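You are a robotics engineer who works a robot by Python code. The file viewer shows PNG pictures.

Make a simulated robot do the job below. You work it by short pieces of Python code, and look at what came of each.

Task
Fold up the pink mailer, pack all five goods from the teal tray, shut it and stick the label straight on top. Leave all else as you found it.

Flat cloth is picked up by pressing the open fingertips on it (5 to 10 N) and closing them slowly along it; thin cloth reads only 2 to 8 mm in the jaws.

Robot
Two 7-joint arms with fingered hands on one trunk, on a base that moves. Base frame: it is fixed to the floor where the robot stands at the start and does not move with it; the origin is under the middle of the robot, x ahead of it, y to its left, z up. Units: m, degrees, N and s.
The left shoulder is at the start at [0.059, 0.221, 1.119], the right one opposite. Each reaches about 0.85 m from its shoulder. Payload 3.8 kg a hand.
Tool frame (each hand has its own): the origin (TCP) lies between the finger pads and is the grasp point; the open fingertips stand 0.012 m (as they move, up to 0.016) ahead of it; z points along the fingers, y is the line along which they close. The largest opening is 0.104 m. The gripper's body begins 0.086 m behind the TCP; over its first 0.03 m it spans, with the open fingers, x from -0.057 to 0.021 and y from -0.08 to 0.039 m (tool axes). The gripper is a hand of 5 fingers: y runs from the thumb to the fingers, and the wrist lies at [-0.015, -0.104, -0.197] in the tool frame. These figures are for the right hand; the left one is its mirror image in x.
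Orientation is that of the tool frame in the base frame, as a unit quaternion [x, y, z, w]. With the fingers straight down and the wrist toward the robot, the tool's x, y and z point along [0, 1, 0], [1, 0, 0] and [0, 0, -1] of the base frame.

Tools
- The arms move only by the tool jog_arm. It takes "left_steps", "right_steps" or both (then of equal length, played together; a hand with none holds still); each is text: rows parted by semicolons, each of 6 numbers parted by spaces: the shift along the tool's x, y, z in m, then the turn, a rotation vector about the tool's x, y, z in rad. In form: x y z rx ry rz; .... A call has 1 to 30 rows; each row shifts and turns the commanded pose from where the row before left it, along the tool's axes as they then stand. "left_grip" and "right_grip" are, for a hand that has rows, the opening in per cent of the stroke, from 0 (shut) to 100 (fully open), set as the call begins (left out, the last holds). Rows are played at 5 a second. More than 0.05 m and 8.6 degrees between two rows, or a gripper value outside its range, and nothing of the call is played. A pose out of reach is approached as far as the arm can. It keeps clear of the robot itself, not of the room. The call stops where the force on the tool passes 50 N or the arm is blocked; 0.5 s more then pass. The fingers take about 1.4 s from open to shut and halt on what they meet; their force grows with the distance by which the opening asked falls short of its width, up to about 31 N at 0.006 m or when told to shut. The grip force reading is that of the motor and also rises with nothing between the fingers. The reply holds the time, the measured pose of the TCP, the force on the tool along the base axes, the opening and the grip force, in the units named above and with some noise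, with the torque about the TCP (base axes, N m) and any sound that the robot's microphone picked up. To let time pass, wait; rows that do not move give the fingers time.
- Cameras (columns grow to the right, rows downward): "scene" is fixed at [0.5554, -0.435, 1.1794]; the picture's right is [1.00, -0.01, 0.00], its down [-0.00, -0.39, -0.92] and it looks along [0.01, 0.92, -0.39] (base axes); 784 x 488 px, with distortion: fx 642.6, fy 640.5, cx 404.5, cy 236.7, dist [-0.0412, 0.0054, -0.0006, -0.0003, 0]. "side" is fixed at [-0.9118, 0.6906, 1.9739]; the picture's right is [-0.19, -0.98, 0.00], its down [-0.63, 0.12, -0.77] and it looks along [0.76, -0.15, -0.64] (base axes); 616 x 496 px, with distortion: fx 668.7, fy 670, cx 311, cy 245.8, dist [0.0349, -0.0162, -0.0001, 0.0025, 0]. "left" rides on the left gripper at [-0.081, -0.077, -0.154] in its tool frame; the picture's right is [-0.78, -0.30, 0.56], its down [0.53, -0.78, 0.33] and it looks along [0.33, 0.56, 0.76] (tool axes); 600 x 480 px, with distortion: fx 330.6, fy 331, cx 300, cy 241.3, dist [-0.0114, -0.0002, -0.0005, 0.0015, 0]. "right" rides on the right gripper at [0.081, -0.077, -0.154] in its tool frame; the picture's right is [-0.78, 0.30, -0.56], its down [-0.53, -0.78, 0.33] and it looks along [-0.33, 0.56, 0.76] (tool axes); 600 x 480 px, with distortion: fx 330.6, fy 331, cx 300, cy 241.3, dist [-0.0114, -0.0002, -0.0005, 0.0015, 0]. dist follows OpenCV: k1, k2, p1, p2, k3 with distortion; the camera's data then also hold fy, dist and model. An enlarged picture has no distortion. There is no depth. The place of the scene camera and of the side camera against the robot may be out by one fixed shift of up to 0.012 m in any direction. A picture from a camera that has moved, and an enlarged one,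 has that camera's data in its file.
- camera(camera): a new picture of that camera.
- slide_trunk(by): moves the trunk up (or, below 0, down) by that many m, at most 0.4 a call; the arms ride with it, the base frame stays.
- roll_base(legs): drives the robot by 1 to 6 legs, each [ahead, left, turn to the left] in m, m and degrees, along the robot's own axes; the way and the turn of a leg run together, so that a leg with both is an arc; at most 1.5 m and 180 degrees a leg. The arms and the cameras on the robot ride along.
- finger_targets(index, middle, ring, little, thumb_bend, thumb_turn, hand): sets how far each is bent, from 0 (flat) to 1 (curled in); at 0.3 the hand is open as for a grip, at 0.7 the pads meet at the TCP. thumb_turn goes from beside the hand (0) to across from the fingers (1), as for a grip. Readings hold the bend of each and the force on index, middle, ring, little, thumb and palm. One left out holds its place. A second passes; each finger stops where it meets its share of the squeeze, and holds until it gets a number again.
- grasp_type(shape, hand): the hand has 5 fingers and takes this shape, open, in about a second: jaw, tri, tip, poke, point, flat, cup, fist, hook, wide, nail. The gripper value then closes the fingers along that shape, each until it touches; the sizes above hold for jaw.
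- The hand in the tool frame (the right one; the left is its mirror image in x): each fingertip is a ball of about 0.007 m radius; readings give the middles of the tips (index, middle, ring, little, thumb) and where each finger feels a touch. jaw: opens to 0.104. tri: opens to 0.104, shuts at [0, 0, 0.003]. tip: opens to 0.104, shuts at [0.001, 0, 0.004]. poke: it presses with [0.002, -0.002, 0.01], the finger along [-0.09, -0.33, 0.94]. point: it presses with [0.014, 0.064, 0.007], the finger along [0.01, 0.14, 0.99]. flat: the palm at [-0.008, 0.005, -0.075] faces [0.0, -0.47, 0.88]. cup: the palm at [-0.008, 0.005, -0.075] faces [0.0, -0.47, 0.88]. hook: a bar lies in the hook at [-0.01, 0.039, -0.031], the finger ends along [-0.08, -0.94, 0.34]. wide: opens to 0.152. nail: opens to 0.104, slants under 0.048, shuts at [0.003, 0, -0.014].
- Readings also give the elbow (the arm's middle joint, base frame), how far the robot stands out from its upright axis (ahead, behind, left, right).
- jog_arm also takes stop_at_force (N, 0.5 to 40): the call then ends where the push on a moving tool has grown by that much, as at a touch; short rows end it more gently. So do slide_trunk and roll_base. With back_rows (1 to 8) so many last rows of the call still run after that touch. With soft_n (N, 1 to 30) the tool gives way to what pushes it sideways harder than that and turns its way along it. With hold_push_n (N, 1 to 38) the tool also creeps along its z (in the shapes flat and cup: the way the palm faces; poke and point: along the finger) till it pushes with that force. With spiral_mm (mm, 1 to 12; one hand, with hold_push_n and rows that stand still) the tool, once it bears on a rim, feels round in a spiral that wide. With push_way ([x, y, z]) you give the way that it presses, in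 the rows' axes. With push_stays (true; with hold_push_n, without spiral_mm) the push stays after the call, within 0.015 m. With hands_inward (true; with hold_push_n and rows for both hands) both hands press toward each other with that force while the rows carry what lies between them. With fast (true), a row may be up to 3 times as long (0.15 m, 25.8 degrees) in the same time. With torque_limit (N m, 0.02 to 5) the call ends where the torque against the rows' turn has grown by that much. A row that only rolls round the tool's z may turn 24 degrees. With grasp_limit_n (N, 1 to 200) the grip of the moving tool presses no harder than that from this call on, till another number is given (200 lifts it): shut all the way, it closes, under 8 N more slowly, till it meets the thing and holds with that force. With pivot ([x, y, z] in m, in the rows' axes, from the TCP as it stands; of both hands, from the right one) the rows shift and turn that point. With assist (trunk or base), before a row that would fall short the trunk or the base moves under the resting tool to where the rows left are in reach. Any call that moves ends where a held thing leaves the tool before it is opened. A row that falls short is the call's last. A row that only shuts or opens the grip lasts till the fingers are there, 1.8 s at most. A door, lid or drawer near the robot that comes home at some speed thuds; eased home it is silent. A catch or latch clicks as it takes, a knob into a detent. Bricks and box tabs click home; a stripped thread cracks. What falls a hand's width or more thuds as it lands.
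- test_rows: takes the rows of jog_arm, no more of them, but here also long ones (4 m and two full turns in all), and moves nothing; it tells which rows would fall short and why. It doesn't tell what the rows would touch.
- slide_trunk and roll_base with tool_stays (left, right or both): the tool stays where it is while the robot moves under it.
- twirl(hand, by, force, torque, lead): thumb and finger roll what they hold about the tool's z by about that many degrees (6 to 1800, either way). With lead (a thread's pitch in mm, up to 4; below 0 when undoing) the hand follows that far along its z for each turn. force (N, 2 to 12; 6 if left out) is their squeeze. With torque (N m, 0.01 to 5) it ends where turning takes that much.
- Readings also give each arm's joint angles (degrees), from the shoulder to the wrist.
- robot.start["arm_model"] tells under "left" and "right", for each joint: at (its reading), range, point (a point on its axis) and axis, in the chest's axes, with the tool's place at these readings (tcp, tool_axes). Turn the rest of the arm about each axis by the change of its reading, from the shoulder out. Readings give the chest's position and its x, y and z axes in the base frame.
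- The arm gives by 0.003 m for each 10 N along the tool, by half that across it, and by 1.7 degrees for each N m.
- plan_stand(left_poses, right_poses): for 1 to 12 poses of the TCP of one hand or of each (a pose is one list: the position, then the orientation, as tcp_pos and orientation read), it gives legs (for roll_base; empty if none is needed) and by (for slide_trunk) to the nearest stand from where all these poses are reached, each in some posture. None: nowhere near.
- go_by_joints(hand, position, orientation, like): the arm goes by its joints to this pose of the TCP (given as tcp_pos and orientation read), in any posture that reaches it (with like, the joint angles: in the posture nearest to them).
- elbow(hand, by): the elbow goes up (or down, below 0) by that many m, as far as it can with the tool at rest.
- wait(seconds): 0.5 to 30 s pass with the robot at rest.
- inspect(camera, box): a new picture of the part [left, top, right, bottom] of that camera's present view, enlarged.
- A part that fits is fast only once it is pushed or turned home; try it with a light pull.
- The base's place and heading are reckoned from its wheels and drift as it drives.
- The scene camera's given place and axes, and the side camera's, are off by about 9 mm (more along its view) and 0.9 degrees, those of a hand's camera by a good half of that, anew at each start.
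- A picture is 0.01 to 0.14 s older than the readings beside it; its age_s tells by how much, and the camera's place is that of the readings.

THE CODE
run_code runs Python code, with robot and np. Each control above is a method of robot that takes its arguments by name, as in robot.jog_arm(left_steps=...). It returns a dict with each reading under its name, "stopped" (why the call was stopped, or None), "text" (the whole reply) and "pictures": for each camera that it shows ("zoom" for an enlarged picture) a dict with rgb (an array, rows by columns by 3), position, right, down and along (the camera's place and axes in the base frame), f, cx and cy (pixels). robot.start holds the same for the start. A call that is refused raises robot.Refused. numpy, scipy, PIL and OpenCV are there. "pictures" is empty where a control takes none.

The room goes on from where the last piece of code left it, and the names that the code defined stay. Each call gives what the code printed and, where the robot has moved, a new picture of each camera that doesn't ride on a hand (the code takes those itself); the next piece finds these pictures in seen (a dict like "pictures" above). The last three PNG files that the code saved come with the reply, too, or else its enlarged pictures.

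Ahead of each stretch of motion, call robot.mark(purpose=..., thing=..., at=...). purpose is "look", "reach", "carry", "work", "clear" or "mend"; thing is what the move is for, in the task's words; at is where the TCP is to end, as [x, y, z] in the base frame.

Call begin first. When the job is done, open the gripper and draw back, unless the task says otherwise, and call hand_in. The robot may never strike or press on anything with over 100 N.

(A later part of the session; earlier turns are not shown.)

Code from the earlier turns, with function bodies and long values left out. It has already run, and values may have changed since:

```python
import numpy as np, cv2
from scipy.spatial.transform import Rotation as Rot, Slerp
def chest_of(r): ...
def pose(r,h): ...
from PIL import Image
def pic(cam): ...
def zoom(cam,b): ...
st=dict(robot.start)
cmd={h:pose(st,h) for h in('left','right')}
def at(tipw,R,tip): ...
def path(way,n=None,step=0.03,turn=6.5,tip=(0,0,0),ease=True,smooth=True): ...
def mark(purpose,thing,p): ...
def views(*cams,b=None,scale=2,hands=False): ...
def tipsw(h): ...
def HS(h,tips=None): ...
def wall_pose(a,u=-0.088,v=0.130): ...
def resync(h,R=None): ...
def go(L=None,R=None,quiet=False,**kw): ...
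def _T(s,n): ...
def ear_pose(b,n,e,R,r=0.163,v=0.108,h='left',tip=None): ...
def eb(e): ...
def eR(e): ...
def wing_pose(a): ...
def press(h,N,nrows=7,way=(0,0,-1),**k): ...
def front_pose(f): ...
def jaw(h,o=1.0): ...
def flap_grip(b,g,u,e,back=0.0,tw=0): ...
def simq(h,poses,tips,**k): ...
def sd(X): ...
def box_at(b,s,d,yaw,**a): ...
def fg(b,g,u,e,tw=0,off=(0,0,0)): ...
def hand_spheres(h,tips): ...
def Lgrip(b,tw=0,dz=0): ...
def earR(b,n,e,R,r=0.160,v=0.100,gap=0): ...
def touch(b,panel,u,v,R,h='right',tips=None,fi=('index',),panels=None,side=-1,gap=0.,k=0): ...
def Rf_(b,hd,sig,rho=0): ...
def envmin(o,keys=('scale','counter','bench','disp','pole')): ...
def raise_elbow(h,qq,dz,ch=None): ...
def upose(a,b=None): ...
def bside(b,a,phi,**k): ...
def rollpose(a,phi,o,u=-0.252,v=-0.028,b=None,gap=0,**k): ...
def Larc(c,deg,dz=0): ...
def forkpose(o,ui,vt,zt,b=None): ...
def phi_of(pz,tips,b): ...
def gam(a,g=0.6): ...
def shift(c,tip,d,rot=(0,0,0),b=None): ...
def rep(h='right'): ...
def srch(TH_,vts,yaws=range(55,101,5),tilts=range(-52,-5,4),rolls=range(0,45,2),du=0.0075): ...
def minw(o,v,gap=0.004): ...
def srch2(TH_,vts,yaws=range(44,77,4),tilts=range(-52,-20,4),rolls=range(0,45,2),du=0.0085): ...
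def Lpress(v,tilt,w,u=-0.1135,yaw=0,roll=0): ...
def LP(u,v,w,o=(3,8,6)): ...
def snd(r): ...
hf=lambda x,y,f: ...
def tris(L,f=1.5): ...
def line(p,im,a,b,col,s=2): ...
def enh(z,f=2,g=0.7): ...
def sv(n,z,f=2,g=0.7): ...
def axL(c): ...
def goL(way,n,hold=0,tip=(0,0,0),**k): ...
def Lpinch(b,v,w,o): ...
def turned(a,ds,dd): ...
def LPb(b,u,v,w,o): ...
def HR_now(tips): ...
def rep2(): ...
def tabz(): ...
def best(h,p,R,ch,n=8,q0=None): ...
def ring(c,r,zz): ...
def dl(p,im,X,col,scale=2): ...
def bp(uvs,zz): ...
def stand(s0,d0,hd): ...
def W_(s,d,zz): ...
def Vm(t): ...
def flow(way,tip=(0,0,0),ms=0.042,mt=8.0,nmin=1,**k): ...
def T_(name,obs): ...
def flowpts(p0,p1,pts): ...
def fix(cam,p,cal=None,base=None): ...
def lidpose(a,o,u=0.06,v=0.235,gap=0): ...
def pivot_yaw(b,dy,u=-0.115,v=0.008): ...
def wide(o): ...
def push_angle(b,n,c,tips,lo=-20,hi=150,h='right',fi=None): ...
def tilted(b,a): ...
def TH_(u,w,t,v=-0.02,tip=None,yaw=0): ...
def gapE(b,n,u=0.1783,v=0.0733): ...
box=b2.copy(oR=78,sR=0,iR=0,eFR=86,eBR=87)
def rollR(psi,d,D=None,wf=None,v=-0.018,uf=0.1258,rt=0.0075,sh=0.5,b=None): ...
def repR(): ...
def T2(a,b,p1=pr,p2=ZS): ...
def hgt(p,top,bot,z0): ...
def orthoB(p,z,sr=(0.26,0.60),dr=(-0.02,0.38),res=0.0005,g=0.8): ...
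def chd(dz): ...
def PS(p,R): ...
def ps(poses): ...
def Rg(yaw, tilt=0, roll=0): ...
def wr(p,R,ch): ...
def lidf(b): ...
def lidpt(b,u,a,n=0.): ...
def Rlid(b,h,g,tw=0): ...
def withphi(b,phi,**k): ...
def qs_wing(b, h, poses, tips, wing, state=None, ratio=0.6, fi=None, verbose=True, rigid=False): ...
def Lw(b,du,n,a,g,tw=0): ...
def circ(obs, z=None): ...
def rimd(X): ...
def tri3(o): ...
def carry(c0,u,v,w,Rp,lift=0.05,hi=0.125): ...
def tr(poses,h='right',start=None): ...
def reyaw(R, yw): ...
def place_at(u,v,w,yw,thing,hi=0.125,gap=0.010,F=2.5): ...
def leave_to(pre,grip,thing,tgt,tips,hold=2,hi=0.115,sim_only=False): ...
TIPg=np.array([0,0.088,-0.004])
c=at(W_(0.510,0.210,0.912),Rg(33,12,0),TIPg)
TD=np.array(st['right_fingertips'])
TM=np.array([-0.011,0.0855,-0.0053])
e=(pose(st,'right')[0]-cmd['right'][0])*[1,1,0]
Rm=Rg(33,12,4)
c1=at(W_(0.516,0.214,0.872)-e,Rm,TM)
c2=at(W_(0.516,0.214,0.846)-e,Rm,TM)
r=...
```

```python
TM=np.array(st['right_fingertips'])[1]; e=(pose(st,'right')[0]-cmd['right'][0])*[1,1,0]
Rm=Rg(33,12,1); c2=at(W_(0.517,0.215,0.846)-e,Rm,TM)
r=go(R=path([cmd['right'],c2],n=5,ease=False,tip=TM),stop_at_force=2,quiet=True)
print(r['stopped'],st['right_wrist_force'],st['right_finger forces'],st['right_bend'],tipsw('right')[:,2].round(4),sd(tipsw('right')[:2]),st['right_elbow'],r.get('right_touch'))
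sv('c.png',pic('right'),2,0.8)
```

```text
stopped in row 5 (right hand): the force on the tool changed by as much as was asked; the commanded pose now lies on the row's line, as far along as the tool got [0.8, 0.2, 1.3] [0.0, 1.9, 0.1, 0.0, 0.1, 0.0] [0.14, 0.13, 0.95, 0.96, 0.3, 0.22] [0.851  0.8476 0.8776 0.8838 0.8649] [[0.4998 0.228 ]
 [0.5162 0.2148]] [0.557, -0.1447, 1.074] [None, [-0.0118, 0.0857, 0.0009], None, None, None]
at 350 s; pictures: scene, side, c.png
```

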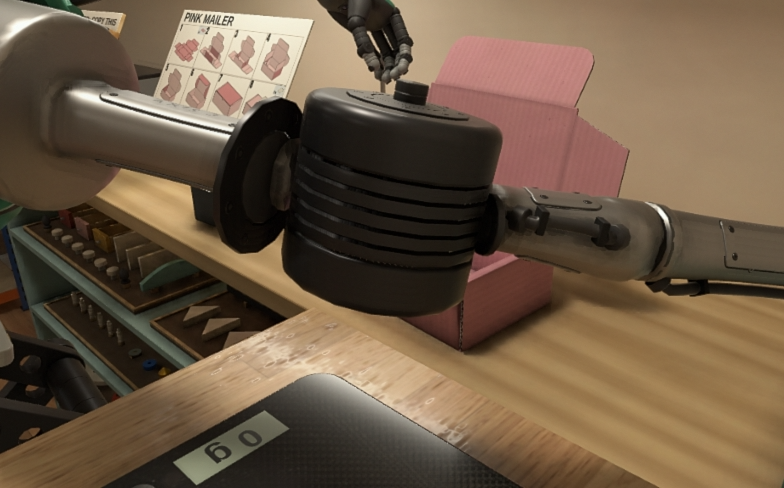

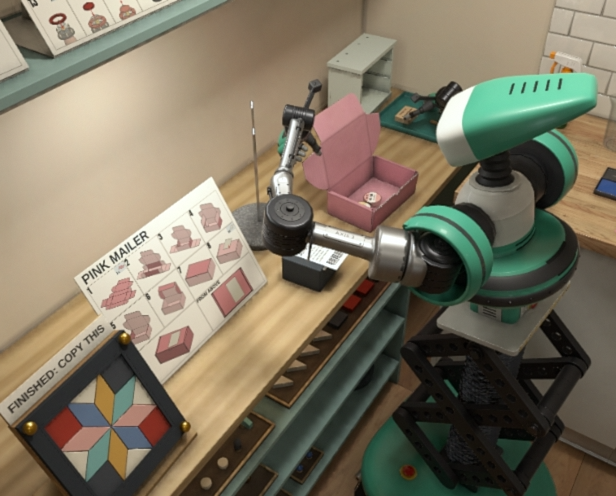

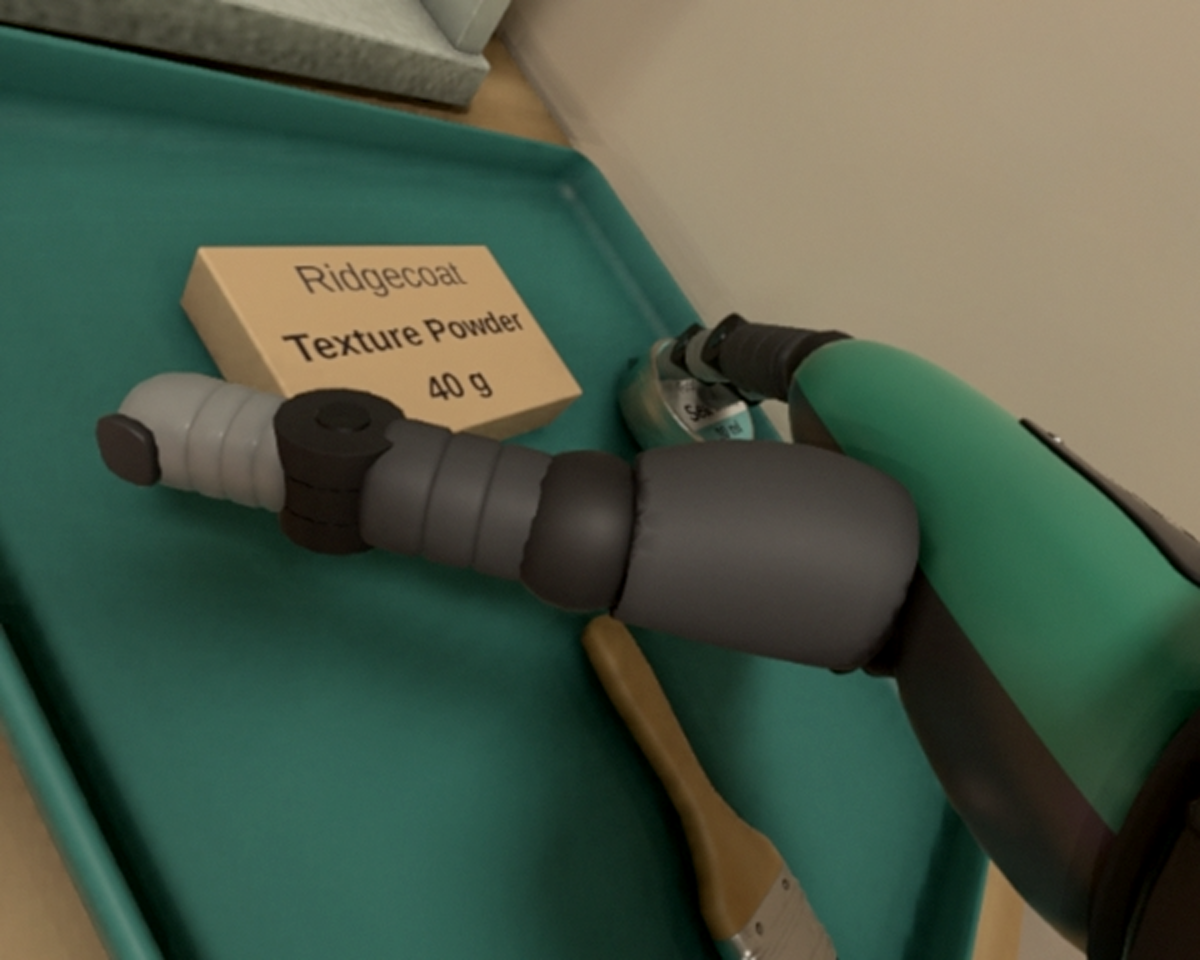

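```python
c0=cmd['right']; dlt=W_(0.478,0.097,0)-W_(0.5162,0.2148,0)
mark('work','mint tin: draw it within reach',c0[0]+dlt)
w=[round(float(x),3) for x in c0[1].T@np.array([0,0,-1.])]
r=go(R=path([c0,(c0[0]+dlt*0.45,c0[1])],n=8),hold_push_n=3.2,push_way=w,quiet=True)
print(r['stopped'],st['right_wrist_force'],st['right_finger forces'],st['right_bend'],tipsw('right')[:,2].round(4),sd(tipsw('right')[:2]),st['right_elbow'])
p=pic('right'); sv('c.png',p,2,0.8); Image.fromarray(orthoB(p,0.842)).save('b.png')
```

```text
None [-0.6, 0.1, -0.4] [0.0, 0.0, 0.0, 0.0, 0.0, 0.0] [0.14, 0.13, 0.95, 0.96, 0.29, 0.01] [0.8469 0.8424 0.873  0.8802 0.8916] [[0.4825 0.1747]
 [0.4987 0.1614]] [0.5251, -0.2186, 1.0853]
at 352 s; pictures: scene, side, c.png, b.png
```

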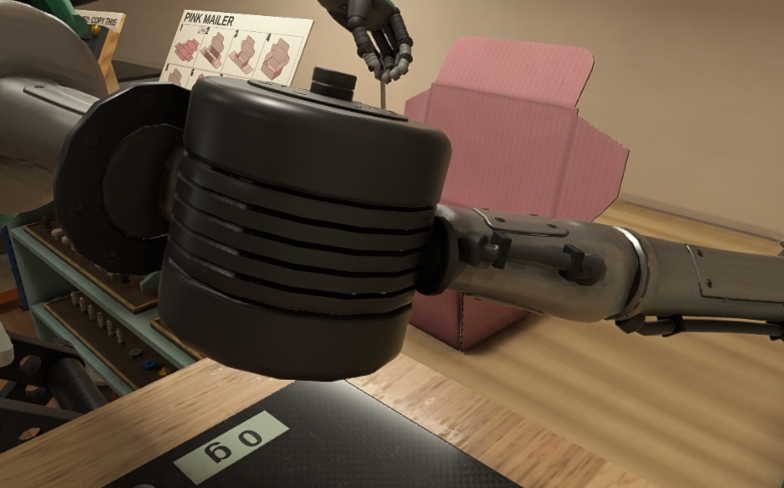

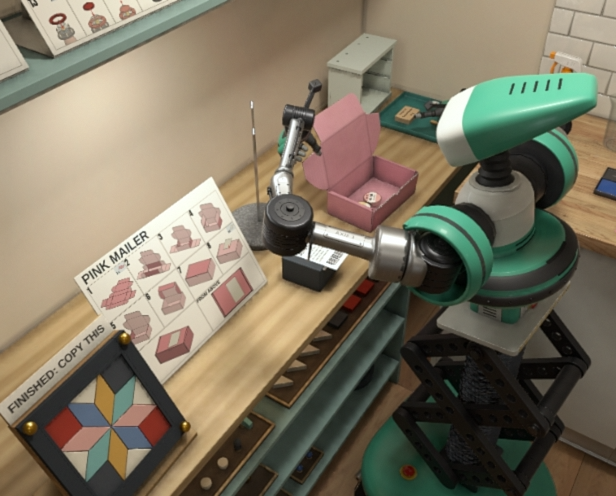

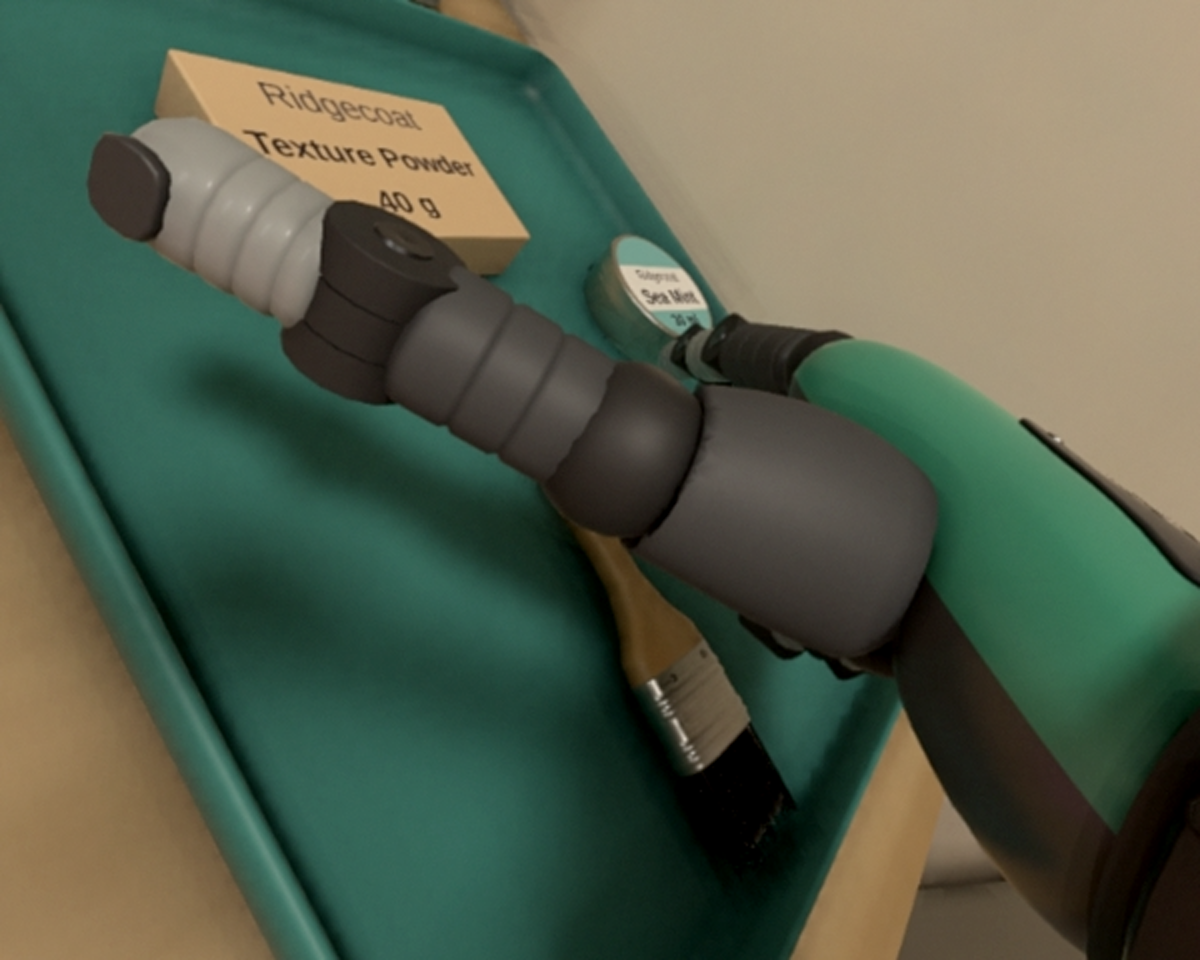

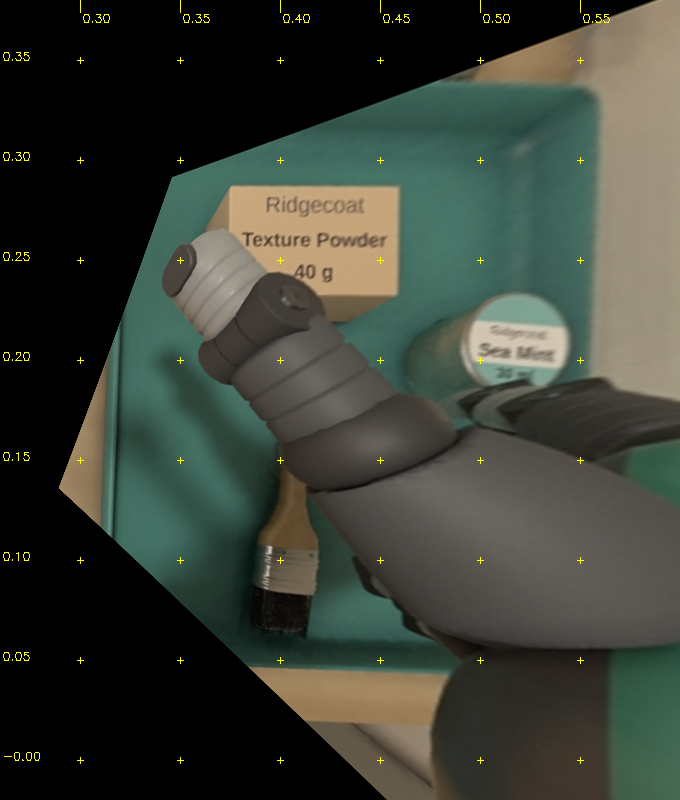

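```python
TM=np.array(st['right_fingertips'])[1]; Rm=Rg(33,13,1)
T=lambda s,d,z:at(W_(s,d,z),Rm,TM)
mark('mend','mint tin: draw it within reach',T(0.520,0.215,0.848)[0])
c0=cmd['right']; W=flow([c0,(c0[0]+[0,0,0.012],c0[1]),T(0.513,0.197,0.861),T(0.520,0.215,0.857)],tip=TM,ms=0.016)
r=go(R=W,quiet=True); print(sd(tipsw('right')[1]),tipsw('right')[1,2])
r=go(R=path([cmd['right'],T(0.520,0.215,0.843)],n=3,ease=False),stop_at_force=3,quiet=True)
print(r['stopped'],st['right_wrist_force'],st['right_finger forces'],sd(tipsw('right')[1]),tipsw('right')[1,2])
c0=cmd['right']; dirn=(W_(0.478,0.097,0)-W_(0.5185,0.208,0)); dirn/=np.linalg.norm(dirn)
w=[round(float(x),3) for x in c0[1].T@np.array([0,0,-1.])]
W=[c0]*3+[(c0[0]+dirn*x,c0[1]) for x in(0.001,0.003,0.006,0.009,0.012,0.015,0.018)]
r=go(R=W,hold_push_n=7,push_way=w,quiet=True)
print(r['stopped'],st['right_wrist_force'],st['right_finger forces'],st['right_bend'],tipsw('right')[:,2].round(4),sd(tipsw('right')[:2]),r.get('right_touch'))
p=pic('right'); sv('c.png',p,2,0.8); Image.fromarray(orthoB(p,0.842)).save('b.png')
```

```text
[[0.52   0.2147]] 0.8588756496859413
stopped in row 3 (right hand): the force on the tool changed by as much as was asked; the commanded pose now lies on the row's line, as far along as the tool got [0.4, 0.2, 3.3] [0.0, 3.5, 0.0, 0.0, 0.0, 0.0] [[0.5193 0.2152]] 0.8475199587767088
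None [1.1, 0.9, 6.0] [1.3, 4.9, 0.1, 0.0, 0.0, 0.1] [0.13, 0.13, 0.95, 0.96, 0.28, 0.02] [0.848  0.8484 0.8723 0.8787 0.8888] [[0.4948 0.214 ]
 [0.5158 0.1991]] [[0.0082, 0.0787, -0.0036], [-0.0129, 0.0873, -0.001], None, None, None]
at 358 s; pictures: scene, side, c.png, b.png
```

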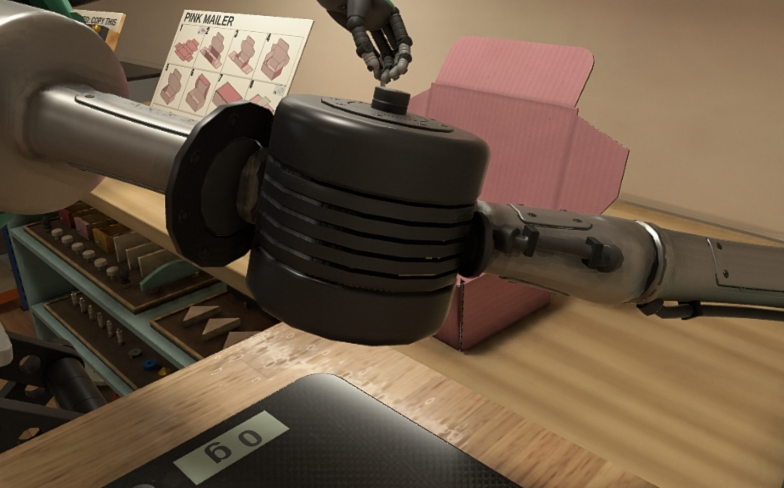

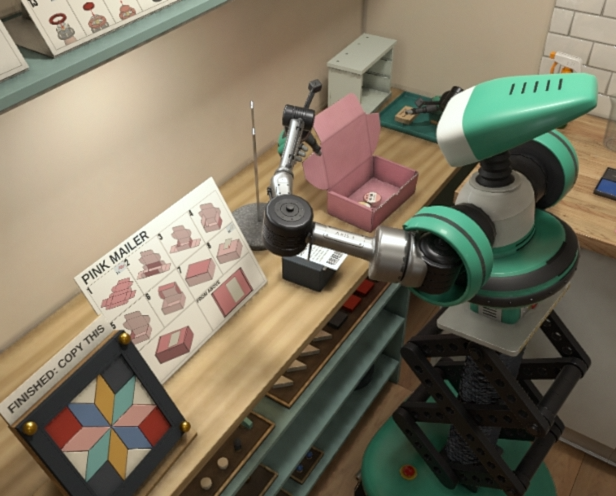

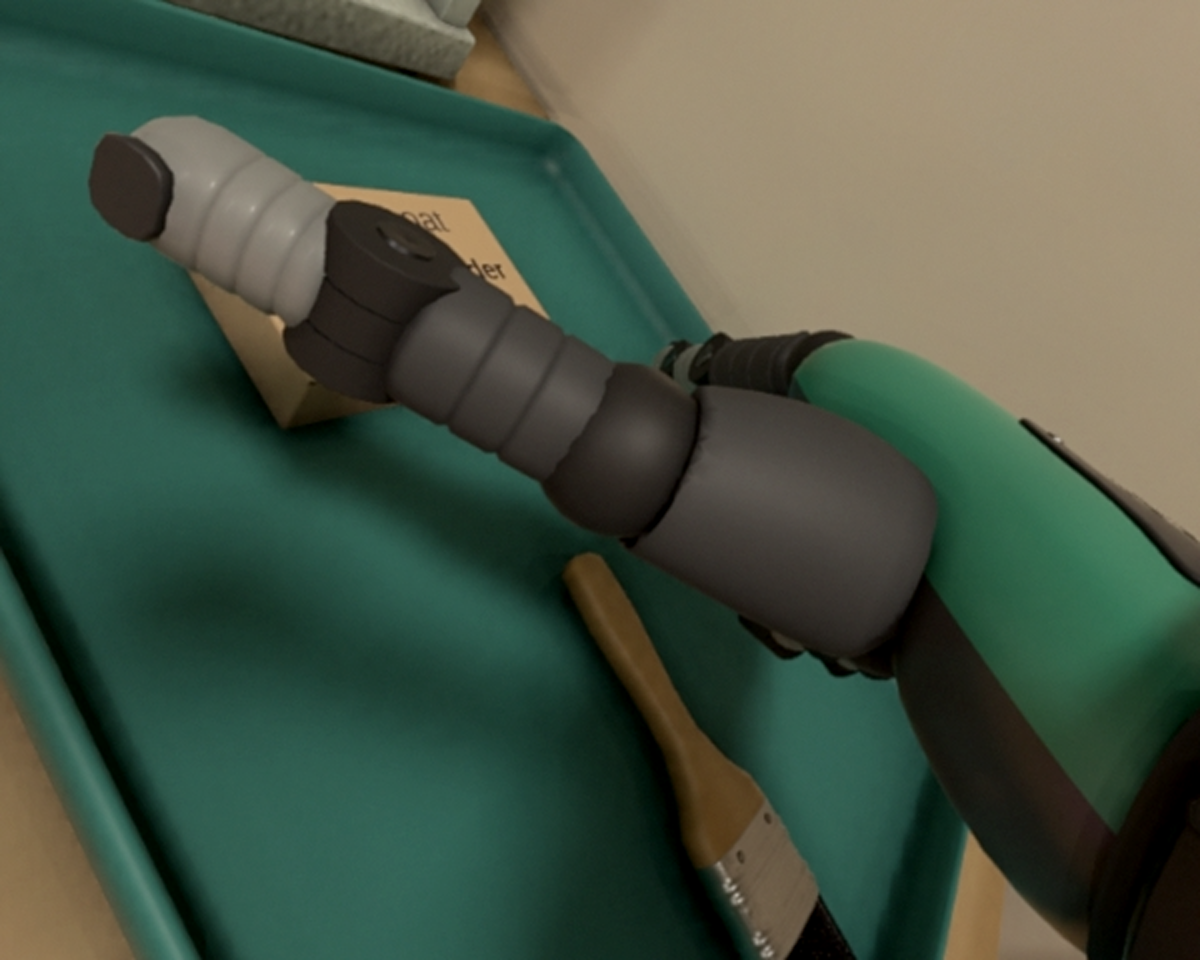

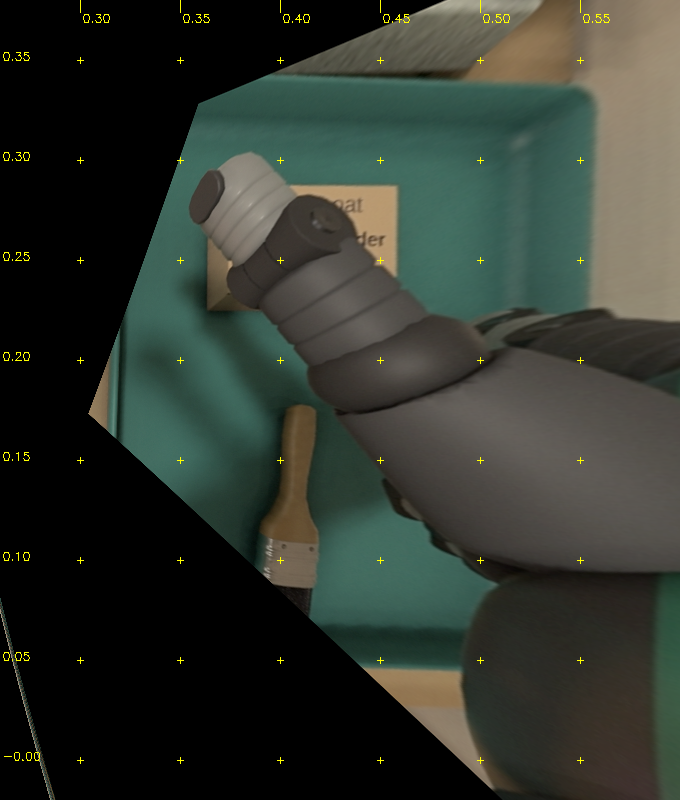

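```python
c0=cmd['right']; L_=0.103
mark('work','mint tin: draw it within reach',c0[0]+dirn*L_)
w=[round(float(x),3) for x in c0[1].T@np.array([0,0,-1.])]
W=path([c0,(c0[0]+dirn*L_,c0[1])],n=22)
r=go(R=W,hold_push_n=7,push_way=w,quiet=True)
print(r['stopped'],st['right_wrist_force'],st['right_finger forces'],st['right_bend'],tipsw('right')[:,2].round(4),sd(tipsw('right')[:2]),r.get('right_touch'))
p=pic('right'); sv('c.png',p,2,0.8); Image.fromarray(orthoB(p,0.842)).save('b.png')
z=zoom('side',(370,80,470,155)); sv('a.png',z,2,0.8)
```

```text
None [1.4, 0.5, 5.9] [0.2, 6.0, 0.1, 0.0, 0.0, 0.1] [0.11, 0.11, 0.95, 0.96, 0.29, 0.02] [0.8488 0.8462 0.8693 0.8757 0.8856] [[0.4643 0.1165]
 [0.4818 0.1027]] [None, [-0.0135, 0.088, -0.0019], None, None, None]
at 363 s; pictures: scene, side, c.png, b.png, a.png
```

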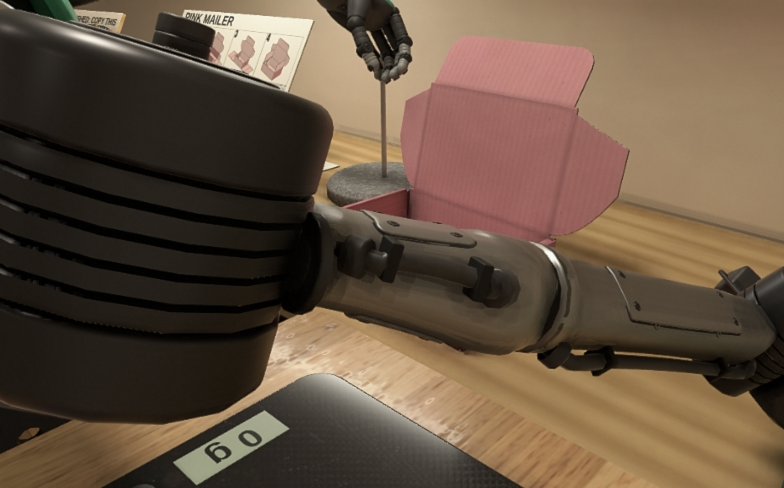

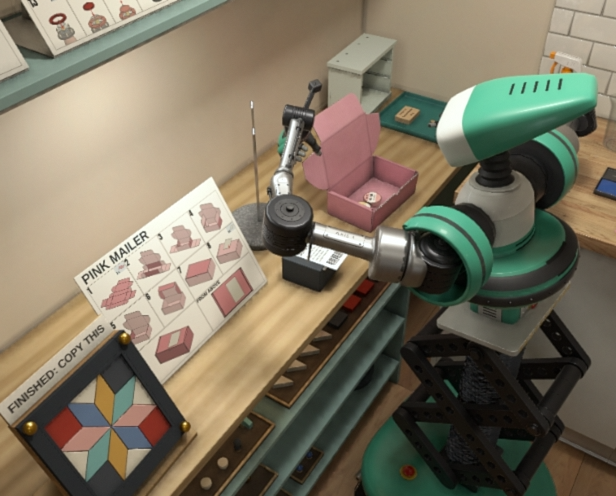

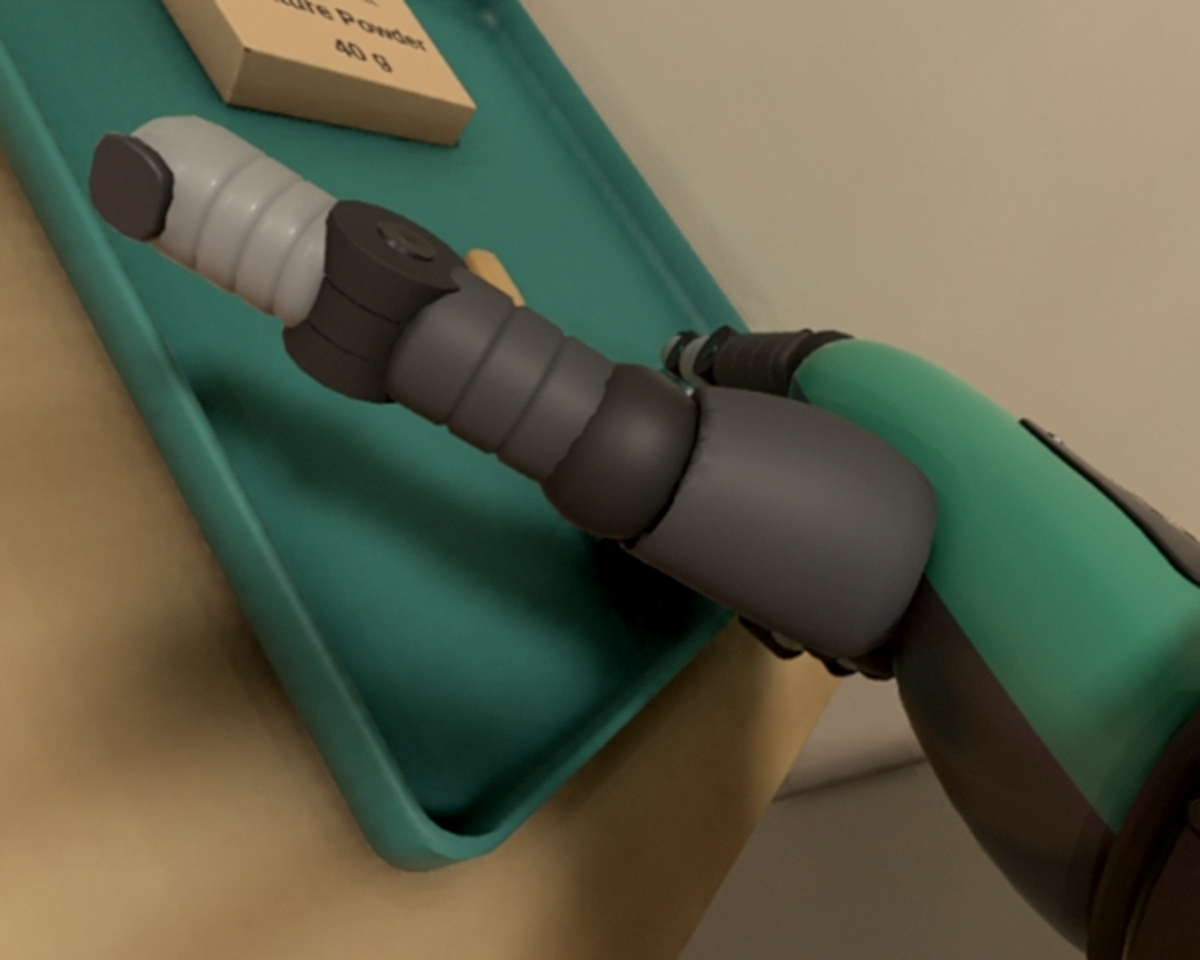

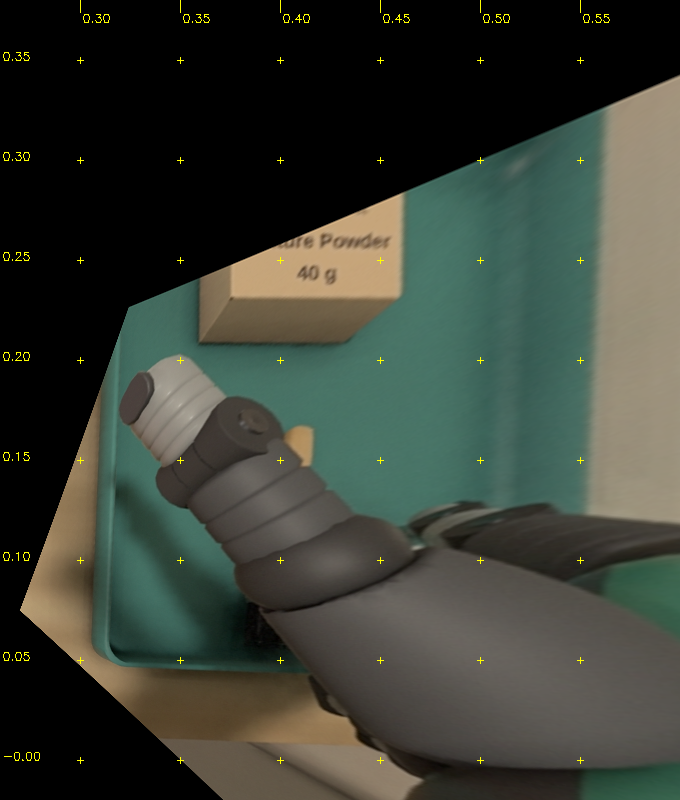

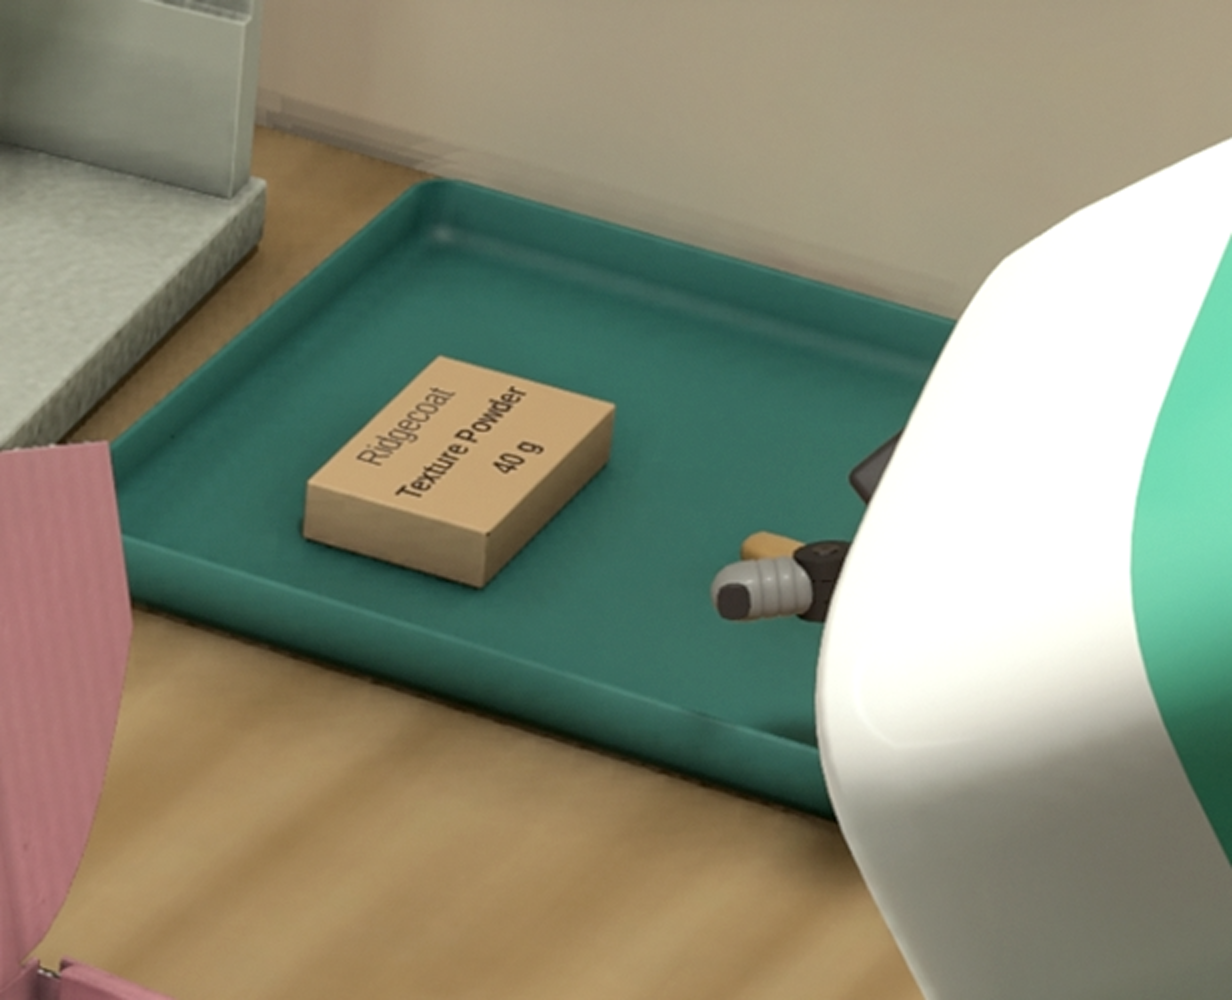

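```python
gm=(W_(0.480,0.096,0.8385),Rg(22,3,-6)); print(wr(*gm,chest_of(st)),st['right_elbow'])
mark('reach','mint tin',gm[0])
c0=cmd['right']
up=(c0[0]+[0,0,0.024],c0[1])
r=go(R=path([c0,up],n=2,ease=False),quiet=True)
pre=(gm[0]+[0,0,0.030],gm[1])
W=flow([up,(0.5*(up[0]+pre[0])+[0,0,0.014],Slerp([0,1],Rot.from_matrix([up[1],pre[1]]))(0.6).as_matrix()),(pre[0]+[0,0,0.006],pre[1])],nmin=8)
r=go(R=W,right_grip=62,quiet=True)
print(r['stopped'],st['right_shape'],st['right_bend'],np.array(st['right_fingertips']),st['right_elbow'])
p=pic('right'); sv('c.png',p,2,0.8); Image.fromarray(orthoB(p,0.842)).save('b.png')
```

```text
0.6089751527219609 [0.4858, -0.2698, 1.1113]
None tri [0.45, 0.45, 0.95, 0.96, 0.46, 0.99] [[ 0.0099  0.0389  0.0036]
 [-0.0096  0.0393  0.0041]
 [-0.0251 -0.007  -0.0546]
 [-0.0364 -0.0076 -0.0616]
 [-0.0003 -0.0396  0.0033]] [0.5454, -0.1883, 1.0901]
at 366 s; pictures: scene, side, c.png, b.png
```

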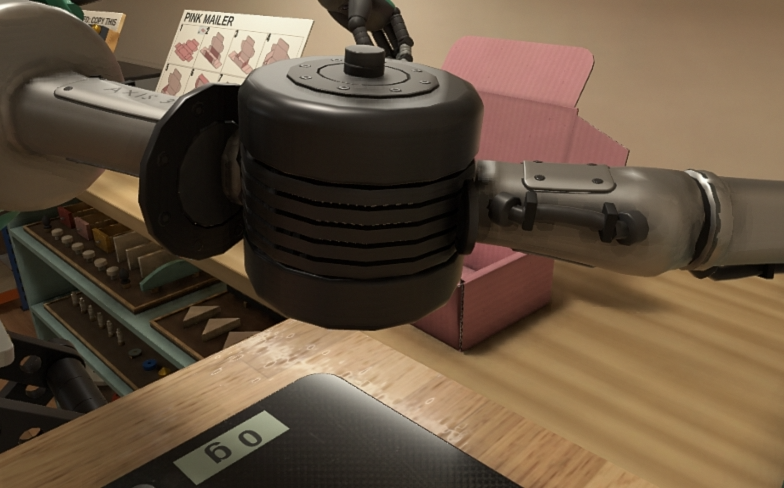

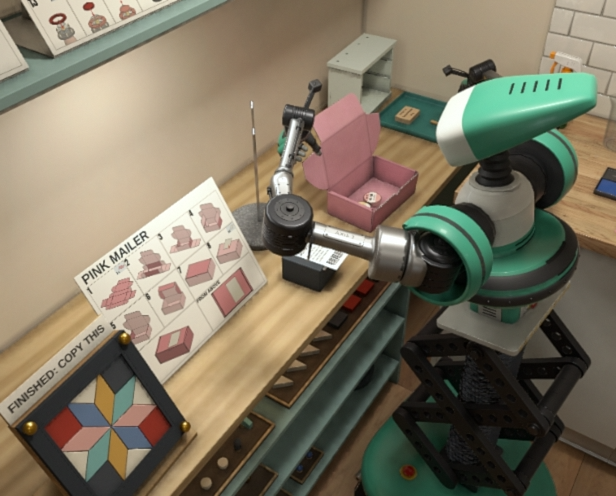

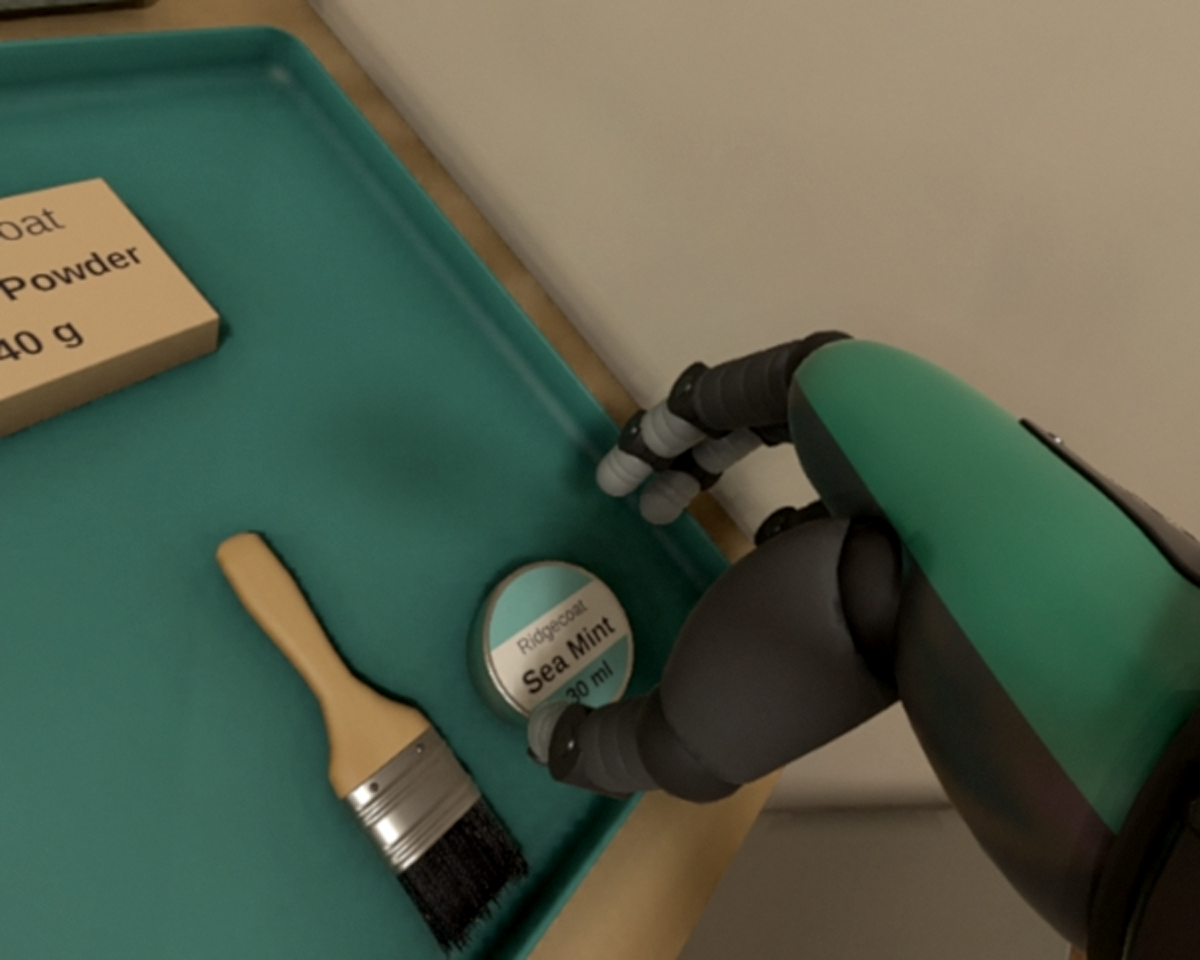

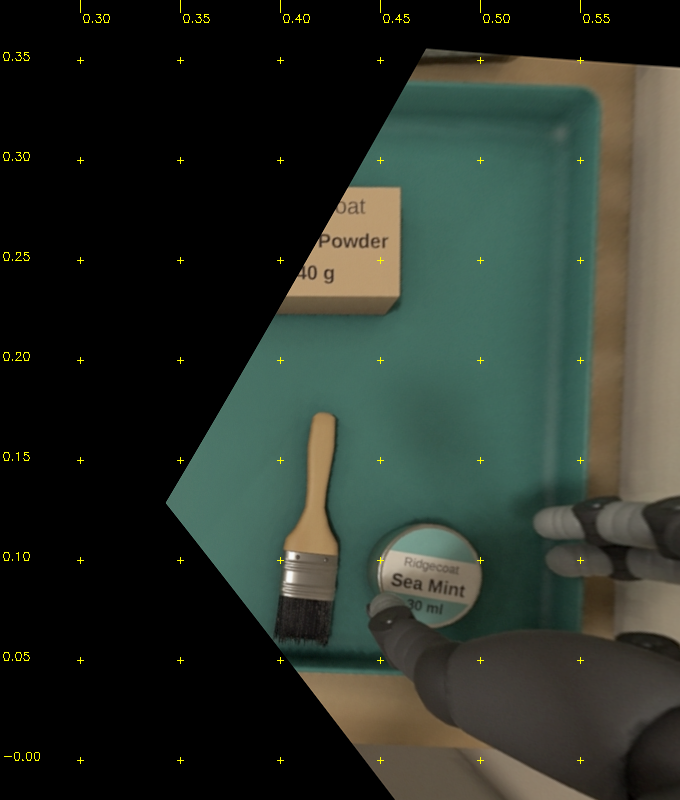

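```python
e=(pose(st,'right')[0]-cmd['right'][0])*[1,1,0]
gm=(W_(0.476,0.093,0.8385)-e,Rg(33,2.5,0)); print(wr(*gm,chest_of(st)),e)
mark('reach','mint tin',gm[0])
pre=(gm[0]+[0,0,0.018],gm[1])
r=go(R=flow([cmd['right'],pre],nmin=3),quiet=True); print(sd(pose(st,'right')[0]))
r=go(R=path([pre,gm],n=3,ease=False),stop_at_force=2.5,quiet=True)
print(r['stopped'],st['right_wrist_force'],st['right_finger forces'],tipsw('right')[:,2].round(4),sd(tipsw('right')[4]),r.get('right_touch'))
if tipsw('right')[:2,2].max()<0.8395:
    r=go(R=[cmd['right']]*5,right_grip=0,grasp_limit_n=15,quiet=True); print(st['right_finger forces'],st['right_width'],tipsw('right')[:,2].round(4),pose(st,'right')[0])
    if st['right_width']>0.035 and st['right_finger forces'][4]>2:
        r=place_at(0.056,0.003,pose(st,'right')[0][2]-0.8244,72,'mint tin')
V=views('right',b=box)
```

```text
0.6089848427029159 [-0.0012 -0.0003 -0.    ]
[[0.4764 0.0919]]
stopped in row 3 (right hand): the force on the tool changed by as much as was asked; the commanded pose now lies on the row's line, as far along as the tool got [-0.1, 0.1, 1.5] [0.1, 0.0, 0.0, 0.0, 1.1, 0.1] [0.8337 0.8333 0.8906 0.8982 0.8317] [[0.4421 0.0706]] [None, None, None, None, [0.0034, -0.0447, 0.0111]]
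[7.4, 7.9, 0.0, 0.0, 16.2, 0.0] 0.0422 [0.833  0.833  0.8997 0.9067 0.8315] [ 0.9831 -0.1808  0.8361]
carry None ff [7.0, 7.7, 0.1, 0.0, 14.2, 0.0] w 0.0419 at [[0.056  0.0027 0.0236]]
down stopped in row 3 (right hand): the force on the tool changed by as much as was asked; the commanded pose now lies on the row's line, as far along as the tool got [0.6, 0.4, -0.9] at [[0.058  0.0037 0.012 ]] [7.2, 7.8, 0.1, 0.2, 14.4, 0.1]
at 377 s; pictures: scene, side, v_right.png
```

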